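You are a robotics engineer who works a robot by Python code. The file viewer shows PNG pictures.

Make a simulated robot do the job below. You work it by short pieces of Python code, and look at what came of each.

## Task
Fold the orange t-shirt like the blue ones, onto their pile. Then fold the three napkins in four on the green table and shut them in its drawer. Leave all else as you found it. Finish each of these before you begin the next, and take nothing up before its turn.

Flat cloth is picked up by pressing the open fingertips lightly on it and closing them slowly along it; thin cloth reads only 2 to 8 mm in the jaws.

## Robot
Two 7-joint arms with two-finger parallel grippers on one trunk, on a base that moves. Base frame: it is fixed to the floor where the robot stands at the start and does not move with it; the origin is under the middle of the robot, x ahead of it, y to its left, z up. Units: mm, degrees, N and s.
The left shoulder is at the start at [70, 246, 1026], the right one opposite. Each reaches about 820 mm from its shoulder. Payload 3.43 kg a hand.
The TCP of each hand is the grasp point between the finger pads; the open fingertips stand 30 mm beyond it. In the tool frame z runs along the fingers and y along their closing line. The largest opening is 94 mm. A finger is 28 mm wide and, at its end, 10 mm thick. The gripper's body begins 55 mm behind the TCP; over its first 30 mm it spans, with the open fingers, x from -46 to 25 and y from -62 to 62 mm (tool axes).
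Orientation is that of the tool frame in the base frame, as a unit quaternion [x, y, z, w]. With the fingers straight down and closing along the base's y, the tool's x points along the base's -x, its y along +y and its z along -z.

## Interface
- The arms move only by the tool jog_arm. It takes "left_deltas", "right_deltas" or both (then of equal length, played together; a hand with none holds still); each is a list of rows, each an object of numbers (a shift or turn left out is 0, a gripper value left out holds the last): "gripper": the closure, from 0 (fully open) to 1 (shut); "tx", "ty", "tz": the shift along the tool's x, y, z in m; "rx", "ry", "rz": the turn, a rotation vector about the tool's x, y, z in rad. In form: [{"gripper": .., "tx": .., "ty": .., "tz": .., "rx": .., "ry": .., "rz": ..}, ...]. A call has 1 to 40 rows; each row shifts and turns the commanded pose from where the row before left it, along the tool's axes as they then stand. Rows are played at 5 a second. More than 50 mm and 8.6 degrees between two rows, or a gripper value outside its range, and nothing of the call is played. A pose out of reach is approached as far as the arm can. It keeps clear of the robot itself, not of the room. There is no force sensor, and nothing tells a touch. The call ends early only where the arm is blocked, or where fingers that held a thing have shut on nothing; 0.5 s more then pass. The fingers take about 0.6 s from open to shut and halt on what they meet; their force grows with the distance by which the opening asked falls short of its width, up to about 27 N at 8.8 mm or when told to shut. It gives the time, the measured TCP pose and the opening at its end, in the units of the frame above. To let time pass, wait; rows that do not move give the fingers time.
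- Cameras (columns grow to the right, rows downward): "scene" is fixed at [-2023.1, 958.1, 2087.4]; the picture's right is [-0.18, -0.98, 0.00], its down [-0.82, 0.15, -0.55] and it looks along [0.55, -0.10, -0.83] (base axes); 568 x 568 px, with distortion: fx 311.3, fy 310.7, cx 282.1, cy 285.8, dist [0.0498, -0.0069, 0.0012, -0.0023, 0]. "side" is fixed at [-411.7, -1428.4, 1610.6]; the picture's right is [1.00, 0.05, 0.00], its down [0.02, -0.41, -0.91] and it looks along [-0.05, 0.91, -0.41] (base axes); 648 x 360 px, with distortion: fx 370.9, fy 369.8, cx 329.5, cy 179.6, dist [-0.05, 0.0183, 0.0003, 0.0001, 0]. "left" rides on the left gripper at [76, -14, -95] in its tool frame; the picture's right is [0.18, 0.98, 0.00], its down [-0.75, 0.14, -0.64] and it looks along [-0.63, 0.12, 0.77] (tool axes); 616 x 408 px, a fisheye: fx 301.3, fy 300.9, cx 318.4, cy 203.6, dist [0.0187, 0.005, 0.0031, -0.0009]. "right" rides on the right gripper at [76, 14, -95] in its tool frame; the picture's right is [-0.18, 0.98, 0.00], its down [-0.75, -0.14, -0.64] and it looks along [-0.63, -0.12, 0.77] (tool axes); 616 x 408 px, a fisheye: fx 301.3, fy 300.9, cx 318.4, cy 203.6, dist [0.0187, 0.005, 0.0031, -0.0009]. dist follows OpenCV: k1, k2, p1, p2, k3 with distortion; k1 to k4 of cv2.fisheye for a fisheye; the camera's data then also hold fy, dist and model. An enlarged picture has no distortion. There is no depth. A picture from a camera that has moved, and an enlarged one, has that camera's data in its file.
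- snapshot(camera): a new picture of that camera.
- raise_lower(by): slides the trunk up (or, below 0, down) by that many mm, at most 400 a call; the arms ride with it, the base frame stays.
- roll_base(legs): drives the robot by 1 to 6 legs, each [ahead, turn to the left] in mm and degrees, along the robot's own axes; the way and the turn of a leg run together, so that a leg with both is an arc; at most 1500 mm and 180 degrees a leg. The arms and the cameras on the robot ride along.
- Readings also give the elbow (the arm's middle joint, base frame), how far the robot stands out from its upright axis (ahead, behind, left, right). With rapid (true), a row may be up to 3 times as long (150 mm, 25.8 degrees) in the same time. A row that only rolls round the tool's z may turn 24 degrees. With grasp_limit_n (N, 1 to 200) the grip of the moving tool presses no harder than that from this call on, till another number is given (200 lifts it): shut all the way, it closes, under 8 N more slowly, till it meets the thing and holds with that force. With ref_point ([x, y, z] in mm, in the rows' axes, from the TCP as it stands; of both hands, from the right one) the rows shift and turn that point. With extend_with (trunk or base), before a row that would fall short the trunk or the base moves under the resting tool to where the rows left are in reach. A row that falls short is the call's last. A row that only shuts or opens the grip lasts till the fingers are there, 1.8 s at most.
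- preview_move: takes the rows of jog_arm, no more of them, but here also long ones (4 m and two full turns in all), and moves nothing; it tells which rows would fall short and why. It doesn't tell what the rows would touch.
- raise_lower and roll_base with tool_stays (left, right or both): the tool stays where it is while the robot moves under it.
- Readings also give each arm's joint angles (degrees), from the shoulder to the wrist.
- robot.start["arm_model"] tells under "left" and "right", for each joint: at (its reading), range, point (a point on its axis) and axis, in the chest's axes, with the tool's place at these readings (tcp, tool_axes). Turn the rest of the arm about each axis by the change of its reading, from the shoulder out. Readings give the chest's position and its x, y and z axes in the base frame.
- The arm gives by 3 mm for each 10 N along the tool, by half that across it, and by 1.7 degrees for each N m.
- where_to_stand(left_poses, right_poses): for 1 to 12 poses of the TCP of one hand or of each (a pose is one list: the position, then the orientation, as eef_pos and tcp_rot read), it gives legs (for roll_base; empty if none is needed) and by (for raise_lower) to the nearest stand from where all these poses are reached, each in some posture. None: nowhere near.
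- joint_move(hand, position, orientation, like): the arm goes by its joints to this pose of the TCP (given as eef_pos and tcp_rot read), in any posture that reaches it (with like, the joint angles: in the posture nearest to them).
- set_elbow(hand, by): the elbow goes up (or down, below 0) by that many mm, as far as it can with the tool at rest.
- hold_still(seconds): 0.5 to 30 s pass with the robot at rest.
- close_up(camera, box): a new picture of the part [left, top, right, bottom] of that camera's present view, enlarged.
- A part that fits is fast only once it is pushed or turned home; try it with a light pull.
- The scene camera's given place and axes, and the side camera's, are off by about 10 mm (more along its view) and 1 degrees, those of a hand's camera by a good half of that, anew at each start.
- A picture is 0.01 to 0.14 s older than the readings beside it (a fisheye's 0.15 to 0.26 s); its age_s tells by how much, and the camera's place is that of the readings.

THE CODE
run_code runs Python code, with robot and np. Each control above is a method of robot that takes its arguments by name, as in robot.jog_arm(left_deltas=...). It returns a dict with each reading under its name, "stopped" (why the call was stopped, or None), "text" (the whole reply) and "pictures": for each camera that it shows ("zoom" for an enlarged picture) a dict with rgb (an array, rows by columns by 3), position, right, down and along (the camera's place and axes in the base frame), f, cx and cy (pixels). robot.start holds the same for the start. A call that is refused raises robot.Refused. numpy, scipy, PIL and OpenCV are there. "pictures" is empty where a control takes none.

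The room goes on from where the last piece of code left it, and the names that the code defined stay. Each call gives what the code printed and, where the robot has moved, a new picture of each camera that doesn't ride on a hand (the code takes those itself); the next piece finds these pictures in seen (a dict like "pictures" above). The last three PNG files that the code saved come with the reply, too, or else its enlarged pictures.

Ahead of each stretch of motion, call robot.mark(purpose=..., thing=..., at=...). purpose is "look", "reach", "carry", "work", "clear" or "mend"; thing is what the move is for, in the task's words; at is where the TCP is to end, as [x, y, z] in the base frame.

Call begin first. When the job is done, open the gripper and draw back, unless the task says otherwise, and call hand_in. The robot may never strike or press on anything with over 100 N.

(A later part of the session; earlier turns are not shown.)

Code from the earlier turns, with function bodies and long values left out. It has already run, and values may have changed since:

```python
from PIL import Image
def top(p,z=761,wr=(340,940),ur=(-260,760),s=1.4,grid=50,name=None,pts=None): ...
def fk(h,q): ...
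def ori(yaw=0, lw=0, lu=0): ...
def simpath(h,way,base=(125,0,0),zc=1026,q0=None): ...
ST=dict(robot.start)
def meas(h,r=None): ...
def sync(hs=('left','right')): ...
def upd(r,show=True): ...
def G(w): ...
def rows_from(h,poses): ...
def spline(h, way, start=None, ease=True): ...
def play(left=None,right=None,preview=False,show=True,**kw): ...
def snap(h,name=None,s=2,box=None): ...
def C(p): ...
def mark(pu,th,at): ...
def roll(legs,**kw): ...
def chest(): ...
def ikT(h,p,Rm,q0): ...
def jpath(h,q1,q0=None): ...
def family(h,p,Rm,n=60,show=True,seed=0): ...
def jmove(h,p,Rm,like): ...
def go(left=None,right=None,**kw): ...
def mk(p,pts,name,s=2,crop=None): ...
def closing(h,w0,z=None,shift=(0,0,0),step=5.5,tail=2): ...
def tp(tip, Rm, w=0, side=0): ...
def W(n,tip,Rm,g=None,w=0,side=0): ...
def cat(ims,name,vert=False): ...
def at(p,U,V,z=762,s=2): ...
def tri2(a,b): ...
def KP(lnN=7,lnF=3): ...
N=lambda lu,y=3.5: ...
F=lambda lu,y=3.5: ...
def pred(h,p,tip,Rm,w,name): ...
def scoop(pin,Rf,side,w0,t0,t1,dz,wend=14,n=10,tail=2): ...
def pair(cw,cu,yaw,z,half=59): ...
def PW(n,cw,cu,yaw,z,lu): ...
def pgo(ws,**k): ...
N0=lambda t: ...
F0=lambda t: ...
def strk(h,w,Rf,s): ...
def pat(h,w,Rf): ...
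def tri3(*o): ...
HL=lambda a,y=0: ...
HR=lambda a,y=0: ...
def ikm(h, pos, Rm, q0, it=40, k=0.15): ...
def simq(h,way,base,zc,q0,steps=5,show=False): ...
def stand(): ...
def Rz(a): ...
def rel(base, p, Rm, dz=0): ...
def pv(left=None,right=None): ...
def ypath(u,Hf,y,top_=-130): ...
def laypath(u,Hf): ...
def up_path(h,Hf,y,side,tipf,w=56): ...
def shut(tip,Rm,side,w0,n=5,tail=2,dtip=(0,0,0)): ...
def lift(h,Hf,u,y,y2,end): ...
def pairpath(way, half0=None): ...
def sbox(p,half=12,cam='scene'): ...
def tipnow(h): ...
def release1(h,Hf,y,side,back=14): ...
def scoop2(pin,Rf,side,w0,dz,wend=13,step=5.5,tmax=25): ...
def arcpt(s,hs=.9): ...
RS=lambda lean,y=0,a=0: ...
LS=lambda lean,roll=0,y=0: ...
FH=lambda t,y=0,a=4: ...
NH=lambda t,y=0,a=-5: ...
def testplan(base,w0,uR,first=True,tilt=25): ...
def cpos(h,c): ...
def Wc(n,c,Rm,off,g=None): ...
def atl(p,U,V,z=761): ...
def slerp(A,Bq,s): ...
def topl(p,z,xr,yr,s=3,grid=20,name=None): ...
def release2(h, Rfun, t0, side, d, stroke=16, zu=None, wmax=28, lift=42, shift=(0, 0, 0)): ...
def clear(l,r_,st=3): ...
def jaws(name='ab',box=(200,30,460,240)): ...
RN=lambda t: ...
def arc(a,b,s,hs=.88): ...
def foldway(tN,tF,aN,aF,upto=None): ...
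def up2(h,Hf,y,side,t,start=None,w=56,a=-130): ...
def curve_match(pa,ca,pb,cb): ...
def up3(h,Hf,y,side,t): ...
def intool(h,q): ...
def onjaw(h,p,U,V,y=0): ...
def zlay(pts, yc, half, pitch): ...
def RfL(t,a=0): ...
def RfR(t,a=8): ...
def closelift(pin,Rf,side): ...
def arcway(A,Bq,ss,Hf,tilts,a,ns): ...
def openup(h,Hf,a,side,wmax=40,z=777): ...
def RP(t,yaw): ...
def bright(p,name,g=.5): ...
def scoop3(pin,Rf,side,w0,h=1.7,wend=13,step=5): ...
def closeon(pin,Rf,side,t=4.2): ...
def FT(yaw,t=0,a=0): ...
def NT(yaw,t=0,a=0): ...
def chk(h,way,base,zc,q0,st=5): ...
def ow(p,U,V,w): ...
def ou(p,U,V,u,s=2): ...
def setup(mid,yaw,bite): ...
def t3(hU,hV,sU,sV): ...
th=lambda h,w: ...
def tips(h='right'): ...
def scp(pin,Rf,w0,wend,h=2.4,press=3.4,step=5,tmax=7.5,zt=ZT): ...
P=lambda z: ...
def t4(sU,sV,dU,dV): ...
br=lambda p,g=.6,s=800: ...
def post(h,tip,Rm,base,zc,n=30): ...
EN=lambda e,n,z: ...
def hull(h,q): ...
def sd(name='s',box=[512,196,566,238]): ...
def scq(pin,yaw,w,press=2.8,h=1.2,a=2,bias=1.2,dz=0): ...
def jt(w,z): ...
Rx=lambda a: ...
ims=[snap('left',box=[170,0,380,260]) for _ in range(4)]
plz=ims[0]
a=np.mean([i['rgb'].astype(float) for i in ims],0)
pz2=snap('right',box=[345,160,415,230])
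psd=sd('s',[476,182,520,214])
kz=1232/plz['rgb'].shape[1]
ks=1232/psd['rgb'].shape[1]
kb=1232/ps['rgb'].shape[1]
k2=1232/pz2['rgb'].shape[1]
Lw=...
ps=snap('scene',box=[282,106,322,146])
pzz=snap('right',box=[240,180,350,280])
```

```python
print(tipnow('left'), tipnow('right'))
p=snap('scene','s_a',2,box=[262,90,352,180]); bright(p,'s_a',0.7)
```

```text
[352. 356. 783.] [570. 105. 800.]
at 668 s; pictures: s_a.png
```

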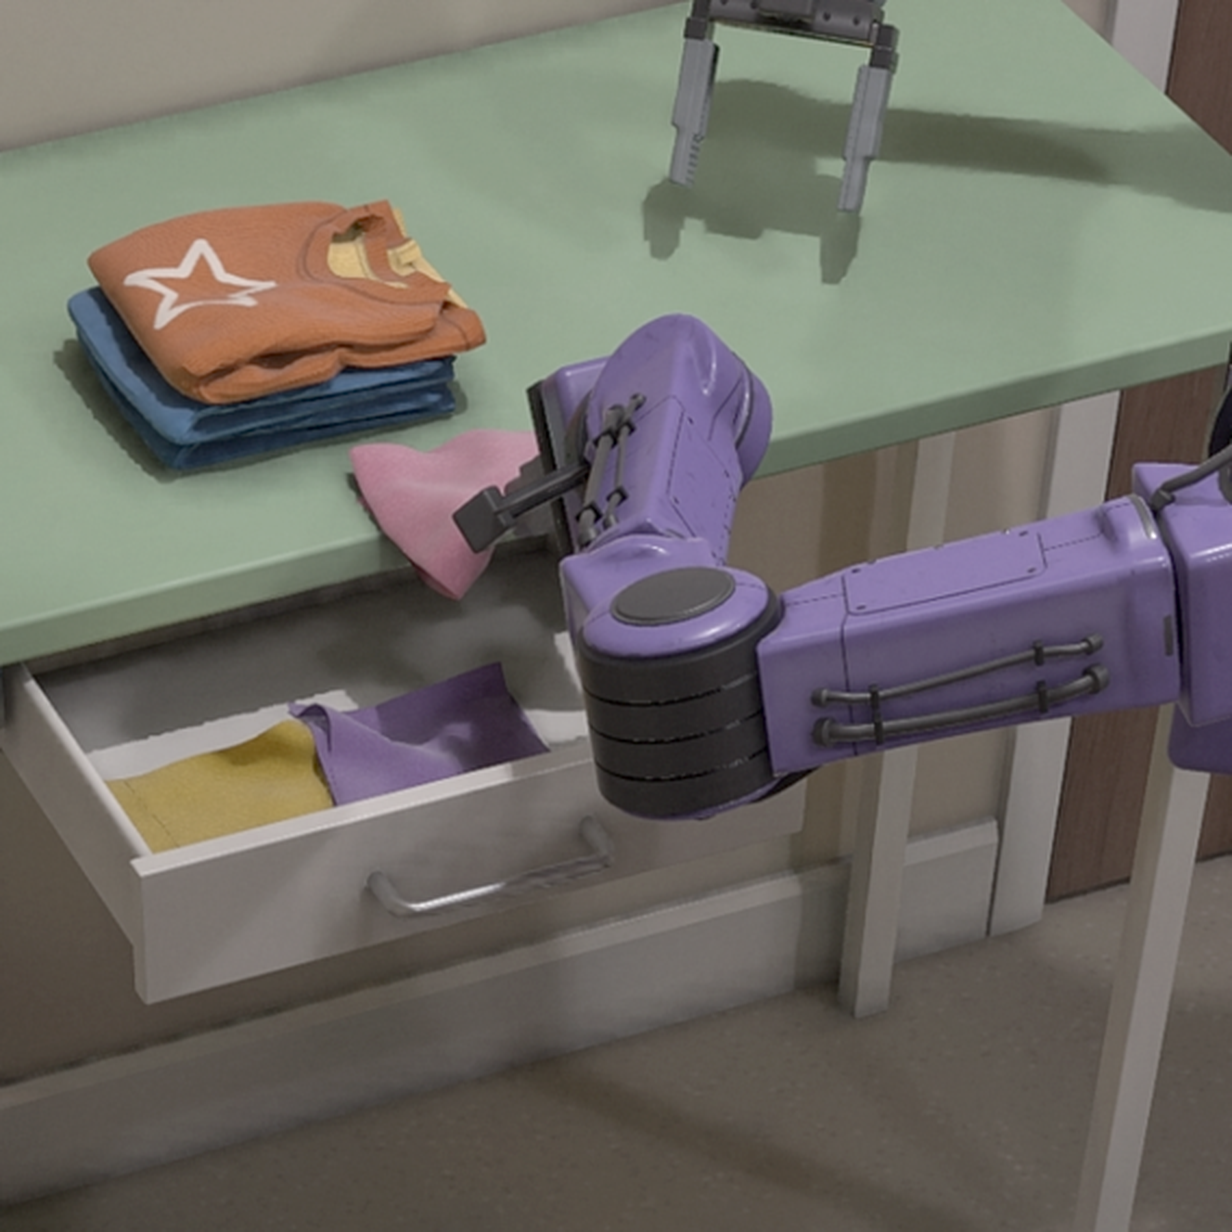

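```python
u=348
Lw=[W(3,[349,352,748],HL(-38)),W(3,[331,u,706],HL(-21)),W(3,[297,u,678],HL(-12)),W(3,[270,u,671],HL(-8))]
rows=spline('left',Lw)
play(rows,None,preview=True)
try:
    print(simq('left',[(r[0],r[1]) for r in rows],stand(),1026,ST['left_joint angles'],5,True))
except Exception as e: print(e)
snap('left','l',2); snap('right','r',2)
```

```text
left_deltas 12 rows, max 14.7 5.7
every row is in reach
left [329. 355. 795.] err 0.0 [ 80.  20.  83. 102.  33.  51. 122.] marg 42.0 4 elbow [-111.  495.  974.] wrist [190. 355. 923.]
left [330. 354. 784.] err 0.0 [ 81.  17.  82. 100.  38.  54. 119.] marg 40.0 2 elbow [-100.  491.  980.] wrist [201. 354. 923.]
left [331. 352. 772.] err 0.0 [ 83.  15.  81.  97.  43.  56. 115.] marg 38.0 2 elbow [-88. 486. 984.] wrist [213. 352. 921.]
left [329. 350. 759.] err 0.1 [ 84.  12.  80.  93.  48.  60. 111.] marg 35.0 2 elbow [-75. 480. 989.] wrist [227. 351. 920.]
left [325. 349. 746.] err 0.1 [ 84.   9.  78.  90.  52.  64. 106.] marg 32.0 2 elbow [-63. 473. 991.] wrist [240. 349. 916.]
left [320. 348. 734.] err 0.1 [ 85.   7.  77.  86.  56.  68. 102.] marg 30.0 2 elbow [-52. 466. 993.] wrist [252. 348. 911.]
left [312. 348. 723.] err 0.0 [ 85.   6.  76.  85.  57.  70. 101.] marg 29.0 2 elbow [-49. 464. 992.] wrist [254. 348. 904.]
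left [301. 348. 714.] err 0.0 [85.  6. 75. 85. 59. 71. 99.] marg 29.0 2 elbow [-49. 464. 991.] wrist [252. 348. 897.]
left [291. 348. 707.] err 0.0 [85.  6. 74. 85. 60. 74. 98.] marg 29.0 2 elbow [-48. 464. 992.] wrist [251. 348. 893.]
left [281. 348. 704.] err 0.0 [85.  6. 73. 86. 60. 74. 98.] marg 29.0 2 elbow [-52. 466. 993.] wrist [245. 348. 891.]
left [271. 348. 702.] err 0.0 [85.  7. 73. 87. 60. 75. 98.] marg 30.0 2 elbow [-55. 469. 994.] wrist [240. 348. 889.]
left [266. 348. 701.] err 0.0 [86.  7. 72. 88. 61. 76. 98.] marg 30.0 2 elbow [-55. 469. 995.] wrist [239. 348. 889.]
(np.float64(0.06767907531328661), np.float64(28.627431090936568), array([85.7,  7.3, 72.4, 87.7, 60.7, 76.4, 97.7]))
at 668 s; pictures: scene, side, l.png, r.png
```

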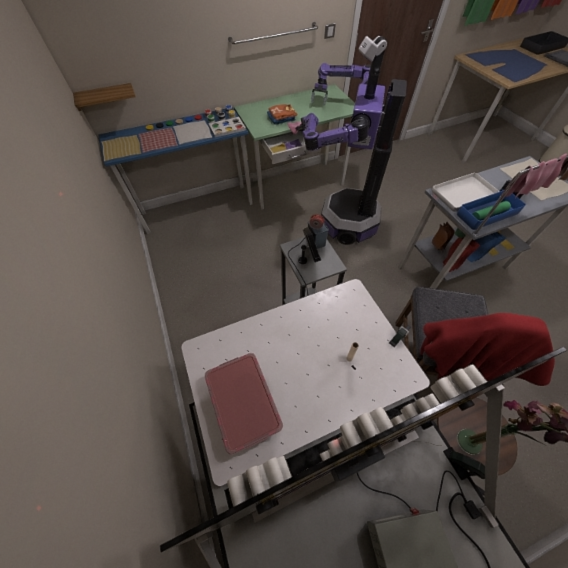

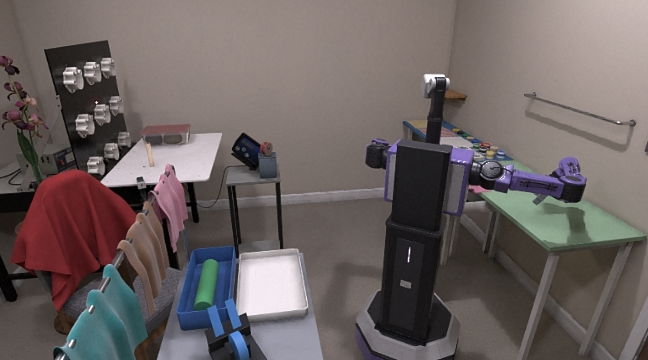

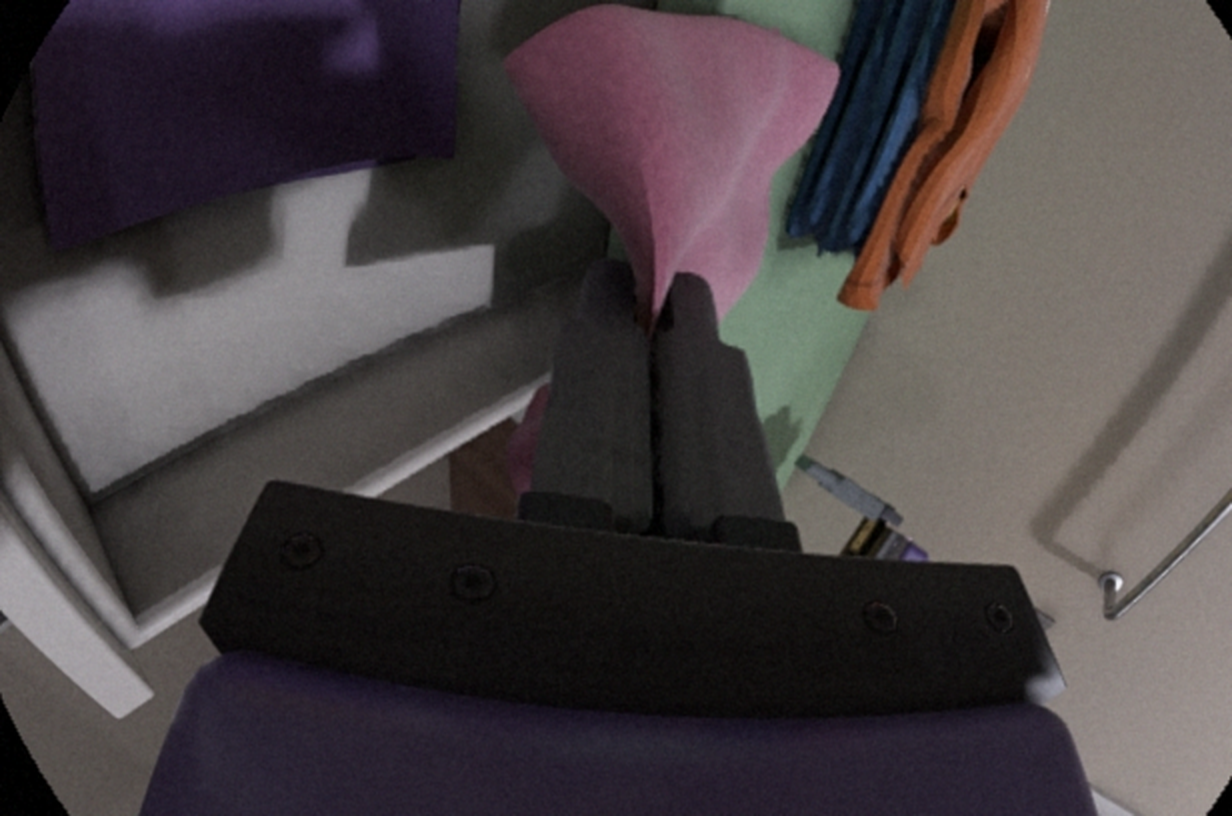

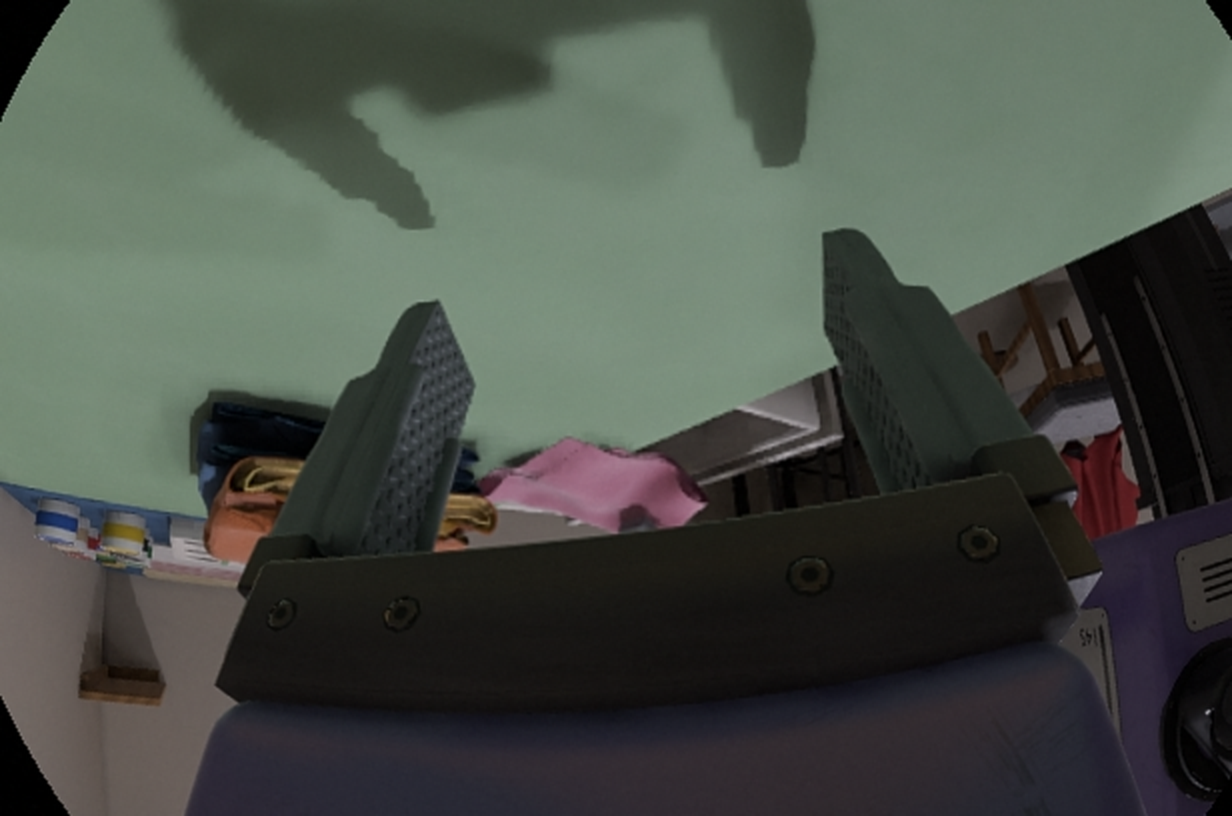

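```python
u=350
Lw=[W(3,[349,353,748],HL(-38)),W(3,[331,u,706],HL(-21)),W(3,[297,u,678],HL(-12)),W(3,[270,u,671],HL(-8))]
mark('carry','pink napkin',tp([270,u,671],HL(-8)) if False else [266,u,701])
go(spline('left',Lw),None)
p=snap('left','l',2)
q=snap('scene',box=[262,110,332,180]); bright(q,'s_a',0.7)
snap('right','r',2)
```

```text
t 671.2 stopped None base [-60.1  28.4] 54.0 chest z 1026.3
  left [265.4 349.6 701.2] err [-0.5 -0.4  0.5] 0.2 w 6.7 q [87, 7, 71, 88, 63, 75, 98] elb [ -54.  471. 1001.]
  right [580.2  96.7 828.5] err [-0.6  0.7  2. ] 1.4 w 91.2 q [127, 93, 49, 92, -32, -102, -58] elb [ 425. -214. 1016.]
at 671 s; pictures: scene, side, l.png, s_a.png, r.png
```

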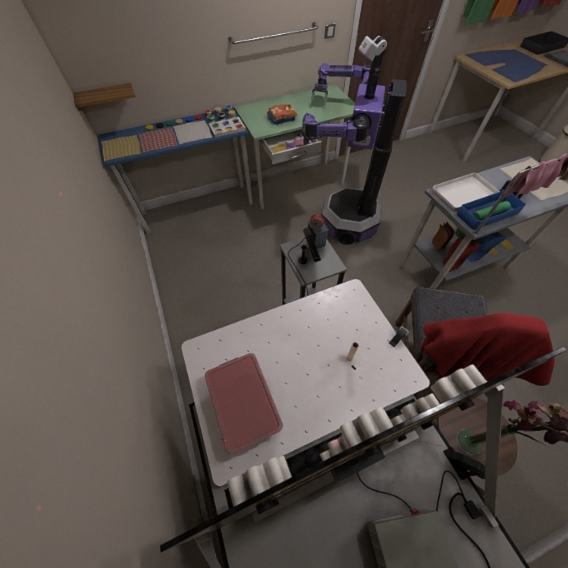

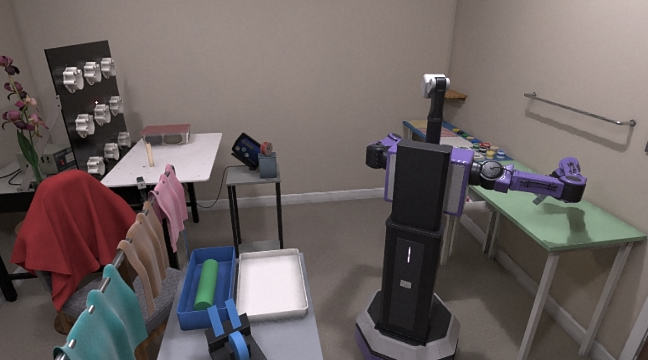

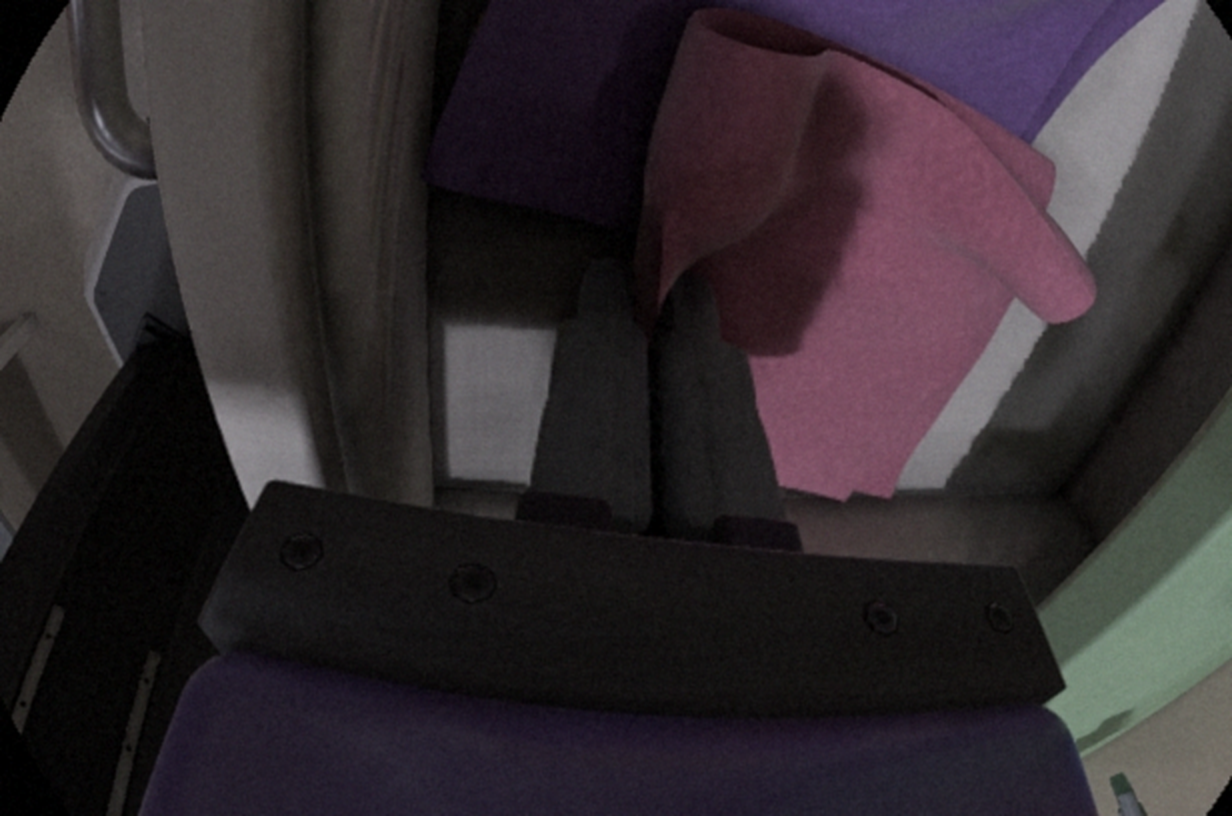

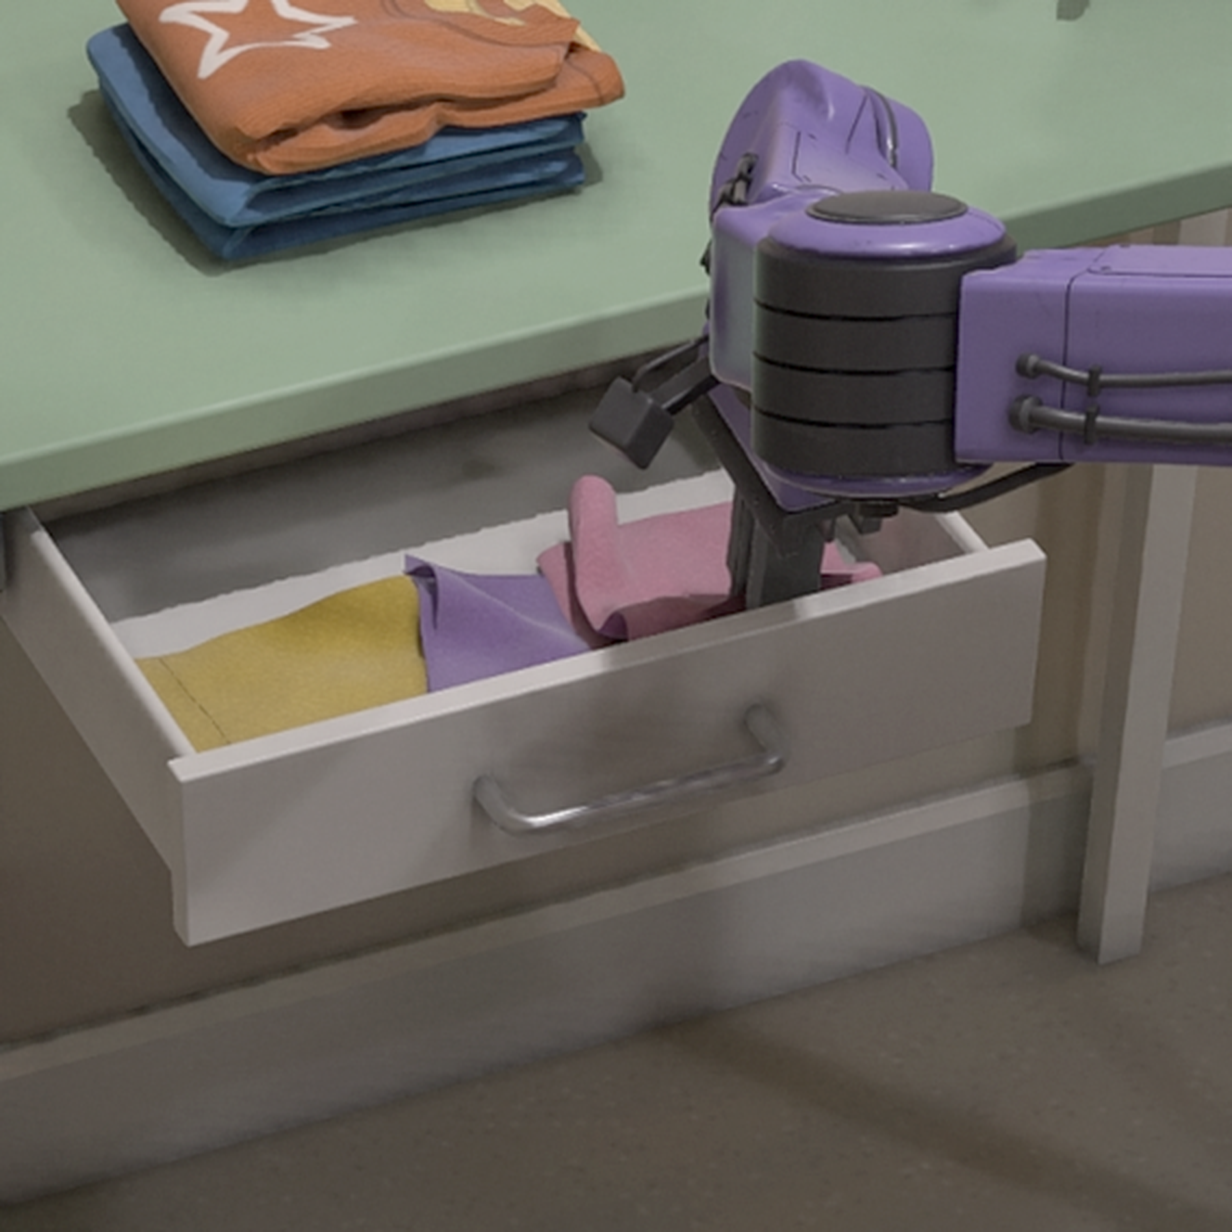

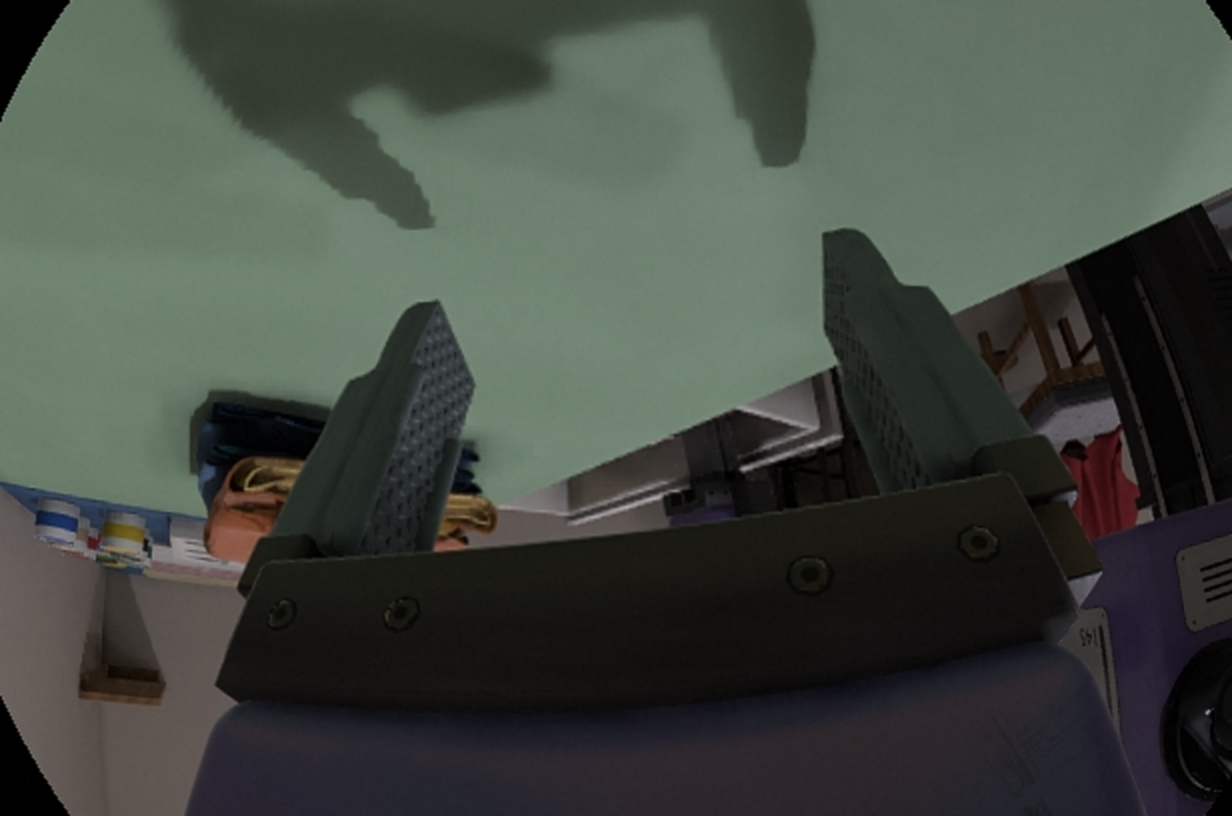

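```python
pl=snap('left',None)
z=snap('left',box=[290,0,580,290]); bright(z,'lz',0.7)
q=snap('scene',box=[286,130,316,160]); bright(q,'s_b',0.7)
```

```text
at 671 s; pictures: lz.png, s_b.png
```

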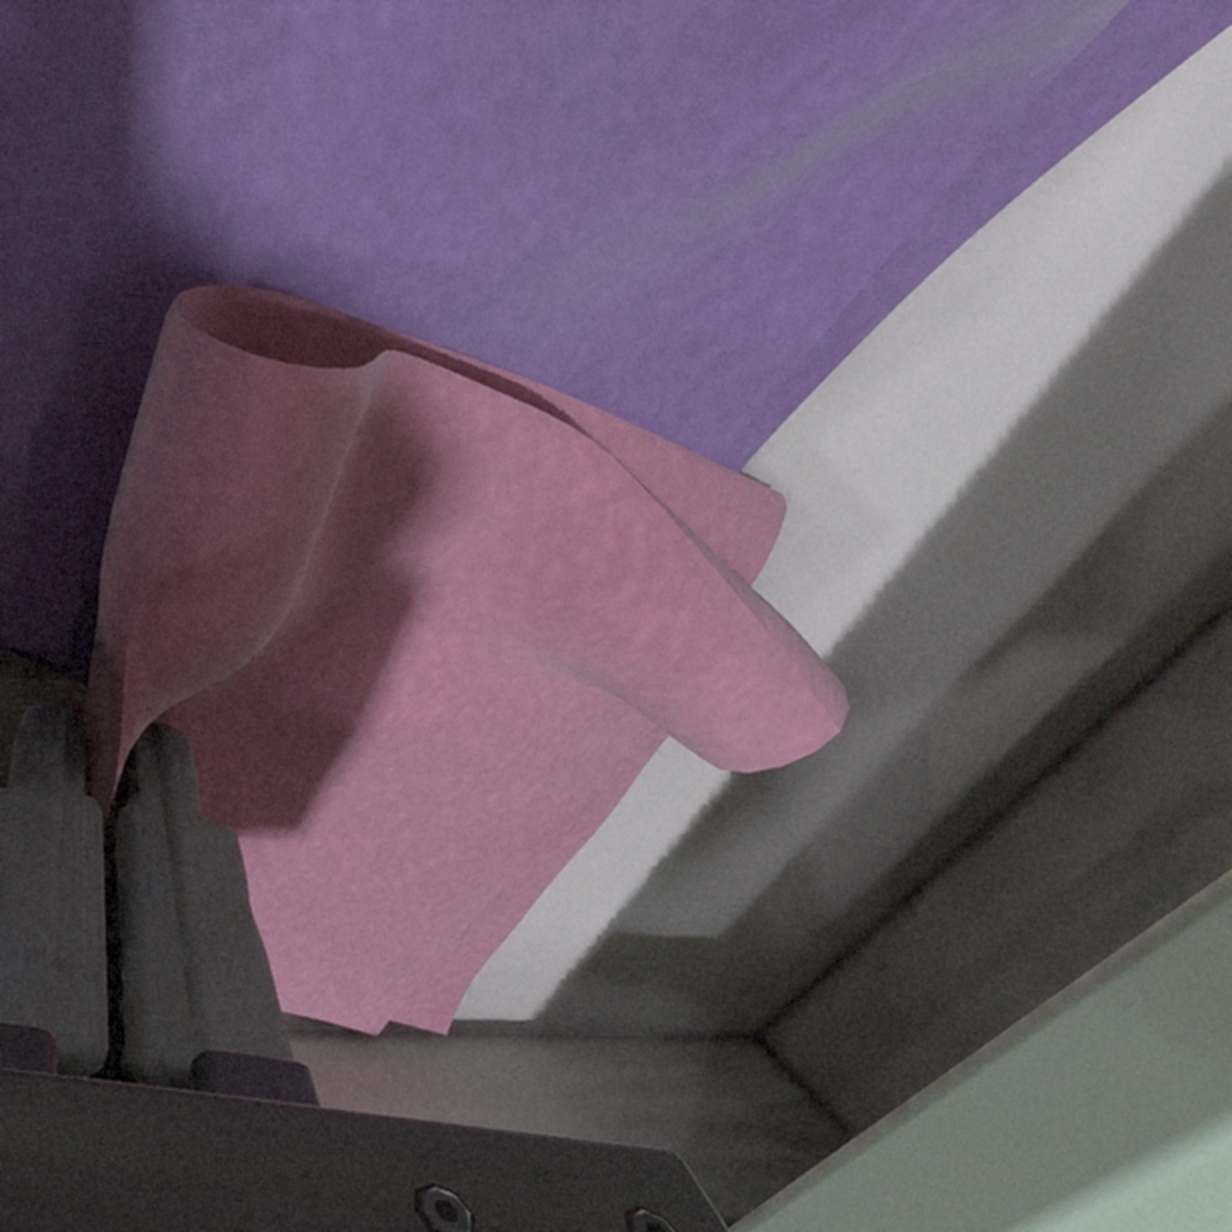

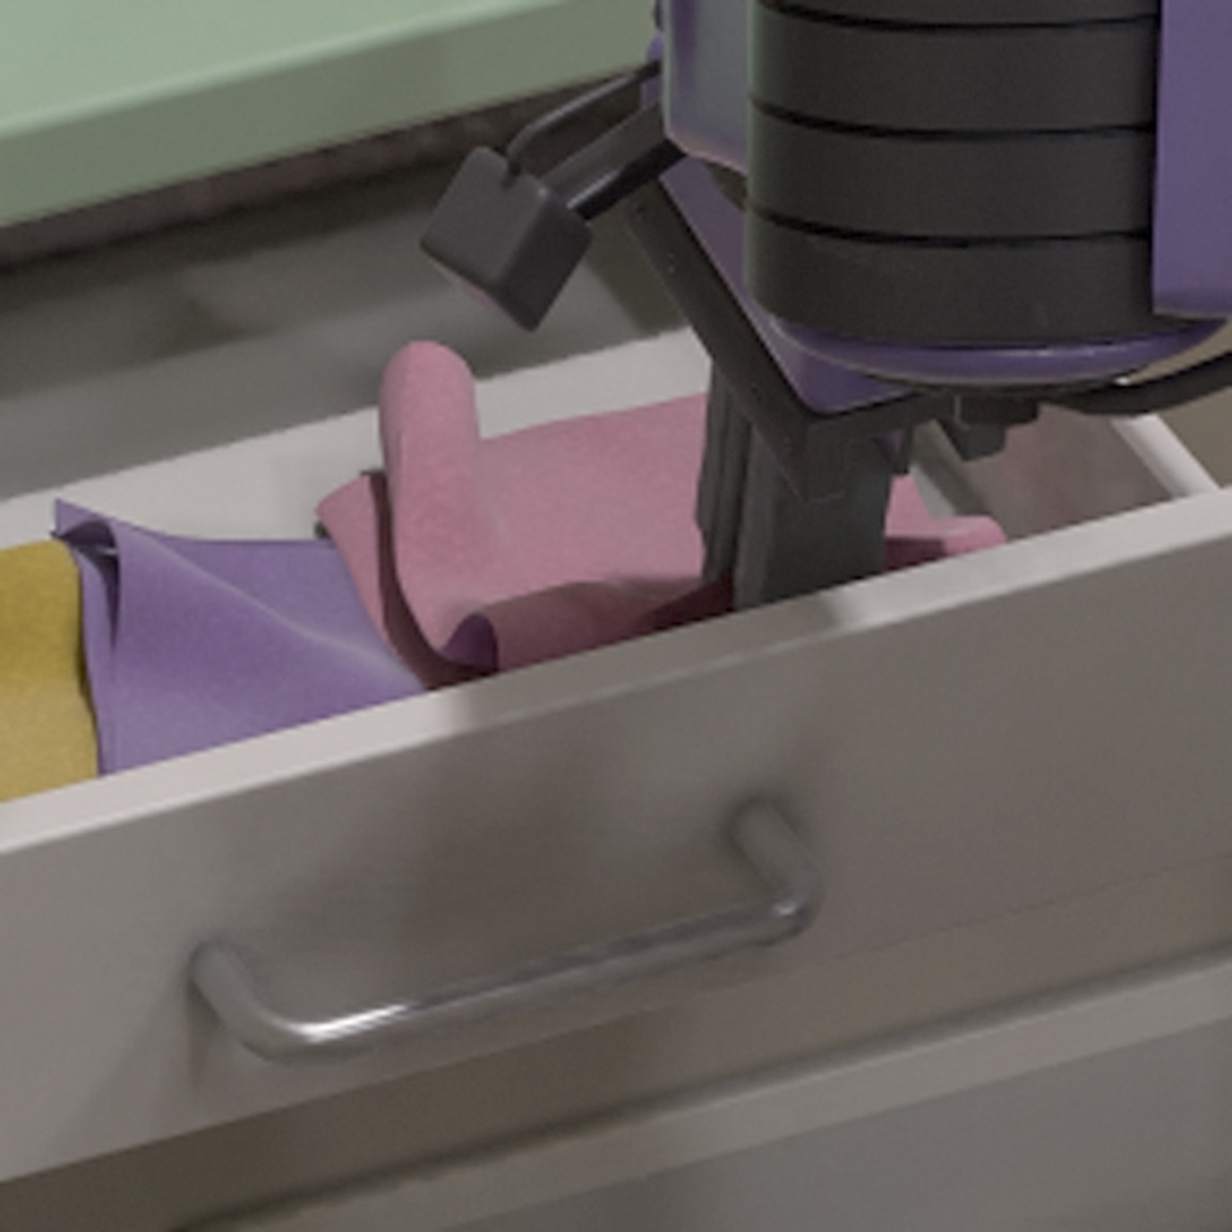

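```python
kz=1232/z['rgb'].shape[1]; kq=1232/q['rgb'].shape[1]
print(z['rgb'].shape,q['rgb'].shape)
for nm,(U,V),zz in [('low corner',(785,495),664),('spine+u',(185,295),680),('tail mid',(668,738),666),('open corner',(448,1033),664),('open c2',(380,1033),666),('ridge root',(520,645),670),('edge',(590,435),680)]:
    print(nm,np.round(at(z,U,V,zz,kz)))
```

```text
(616, 616, 3) (568, 568, 3)
low corner [377. 413. 664.]
spine+u [265. 421. 680.]
tail mid [386. 370. 666.]
open corner [387. 276. 664.]
open c2 [364. 278. 666.]
ridge root [339. 385. 670.]
edge [324. 416. 680.]
at 671 s; pictures: none, as the robot has not moved
```

```python
print('ridge top',tri2((z,815,745,kz),(q,428,348,kq)))
print('low corner',tri2((z,785,495,kz),(q,318,512,kq)))
print('near loop',tri2((z,385,352,kz),(q,450,655,kq)))
print('root',tri2((z,668,738,kz),(q,482,440,kq)))
```

```text
ridge top (array([385.4, 382.5, 691.9]), [0.4, 0.4])
low corner (array([375.7, 413.6, 666. ]), [0.3, 0.3])
near loop (array([290.8, 419.9, 681.3]), [0.3, 0.3])
root (array([380.6, 371.3, 670.6]), [0.4, 0.4])
at 671 s; pictures: none, as the robot has not moved
```

```python
u=350
mark('clear','pink napkin',[262,u,760])
go(spline('left',[W(3,[263,u,673],HL(-7),G(32)),W(3,[257,u,703],HL(-7),G(32)),W(2,[272,u,730],HL(-14),G(32))]),None)
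p=snap('left','l',2)
q=snap('scene',box=[280,125,320,165]); bright(q,'s_a',0.7)
```

```text
t 673.4 stopped None base [-60.1  28.4] 54.0 chest z 1026.3
  left [264.9 349.6 759.1] err [ 0.1 -0.4 -0. ] 0.3 w 31.7 q [92, 12, 75, 97, 62, 75, 102] elb [ -76.  486. 1028.]
  right [580.2  96.8 828.4] err [-0.6  0.8  1.9] 1.4 w 91.2 q [127, 93, 49, 92, -32, -102, -58] elb [ 425. -214. 1016.]
at 673 s; pictures: scene, side, l.png, s_a.png
```

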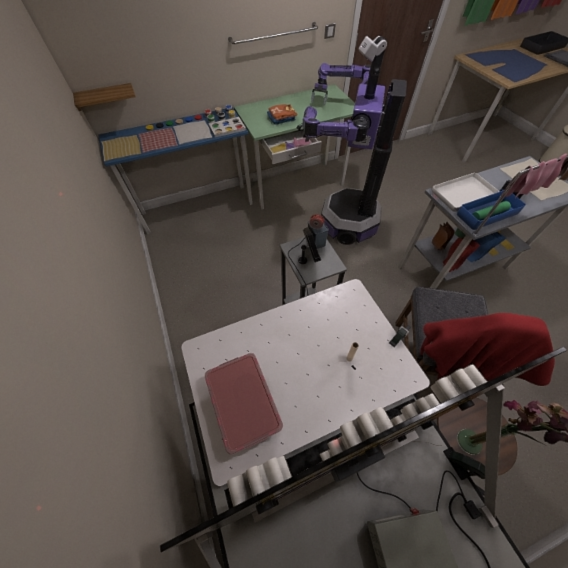

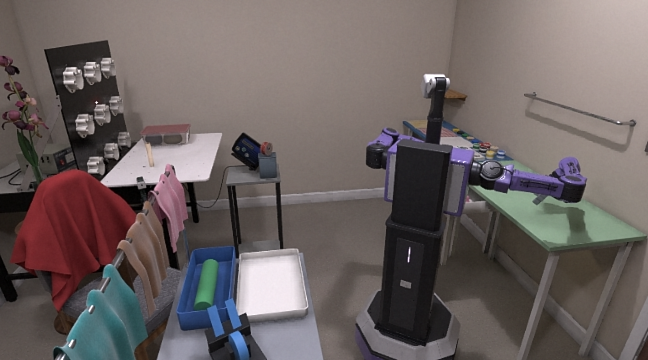

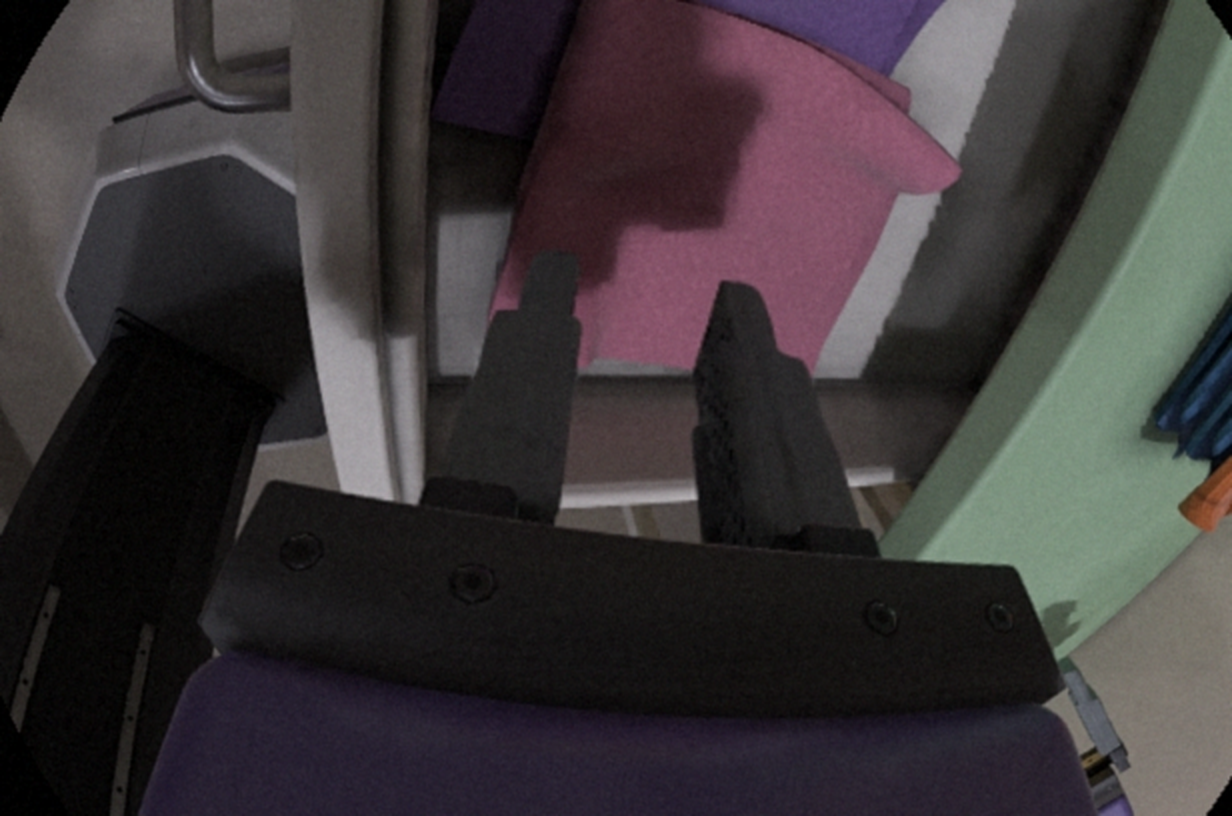

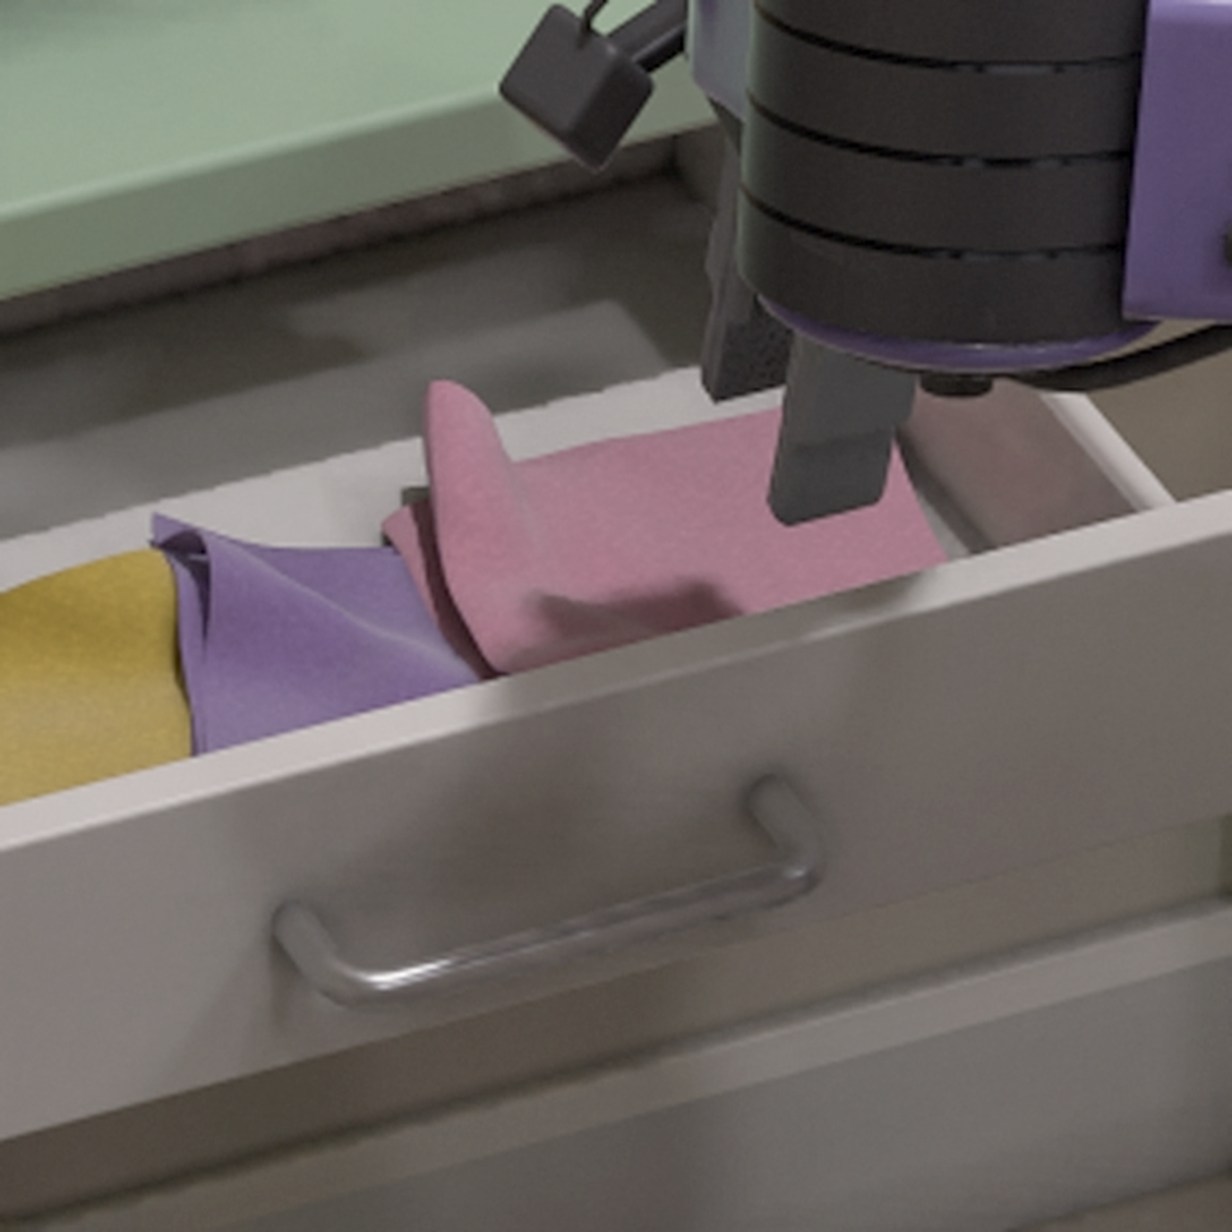

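```python
z=snap('left',box=[230,0,530,300]); bright(z,'lz',0.7)
kz=1232/z['rgb'].shape[1]; kq=1232/q['rgb'].shape[1]
print('ridge top',tri2((p,958,172,2),(q,440,382,kq)))
print('low corner',tri2((p,908,92,2),(q,383,525,kq)))
print('root',tri2((p,897,194,2),(q,515,462,kq)))
pp=dict(p); pp['rgb']=(255*(p['rgb']/255.)**.65).astype(np.uint8)
top(pp,z=667,wr=(200,440),ur=(250,490),s=4,grid=20,name='t')
```

```text
ridge top (array([385.1, 394.3, 694.5]), [0.3, 0.3])
low corner (array([377.4, 412.9, 664.2]), [0.7, 0.7])
root (array([385.2, 373.4, 668. ]), [0.6, 0.6])
at 673 s; pictures: lz.png, t.png
```

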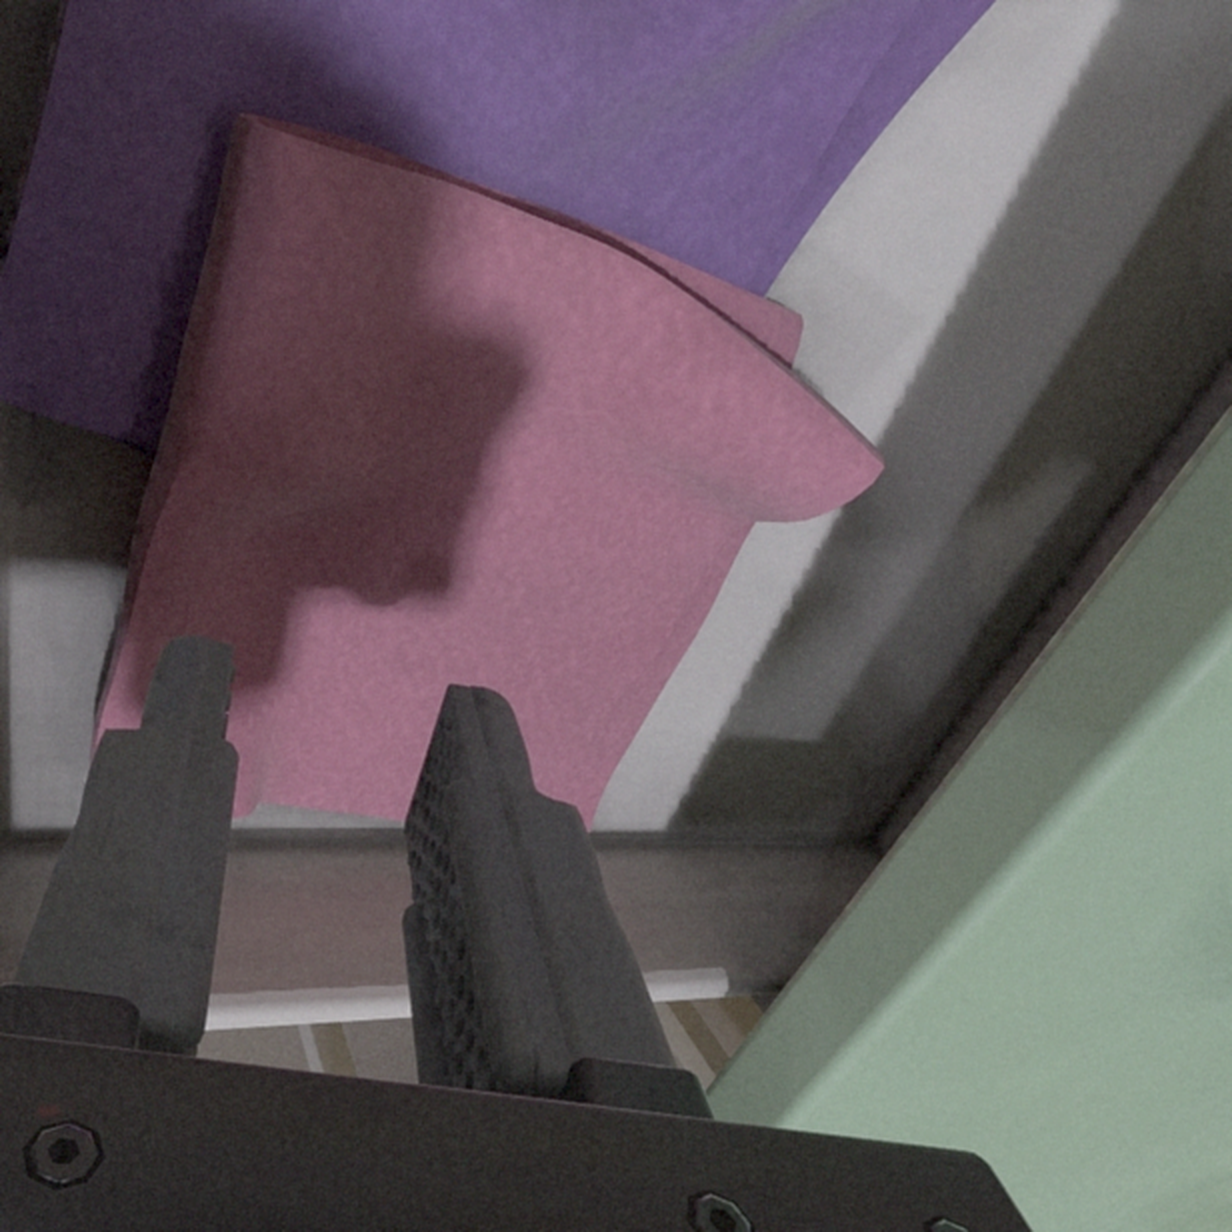

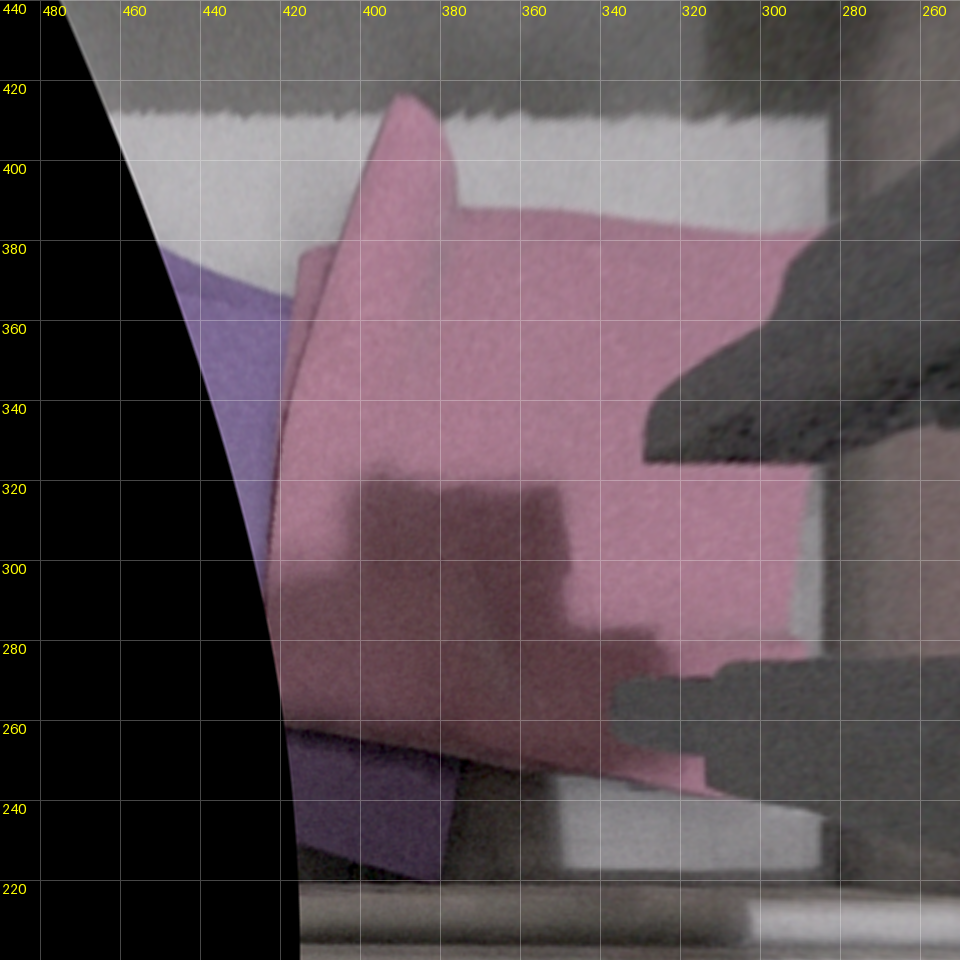

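```python
way=[W(3,[338,350,704],HL(-25),1.0),W(3,[370,356,676],HL(-30)),W(3,[372,383,674],HL(-30)),W(3,[371,404,674],HL(-30))]
rows=spline('left',way)
play(rows,None,preview=True)
mark('work','pink napkin',tp([371,404,674],HL(-30)))
go(rows,None)
p=snap('left','l',2)
q=snap('scene',box=[280,125,320,165]); bright(q,'s_a',0.7)
```

```text
left_deltas 12 rows, max 26.2 3.7
every row is in reach
t 676.3 stopped None base [-60.1  28.4] 54.0 chest z 1026.3
  left [355.7 403.9 699.7] err [-0.3 -0.1 -0.3] 0.2 w 0.0 q [78, 7, 78, 74, 57, 53, 98] elb [-55. 464. 962.]
  right [580.2  96.8 828.5] err [-0.6  0.8  2. ] 1.4 w 91.2 q [127, 93, 49, 92, -32, -102, -58] elb [ 425. -214. 1016.]
at 676 s; pictures: scene, side, l.png, s_a.png
```

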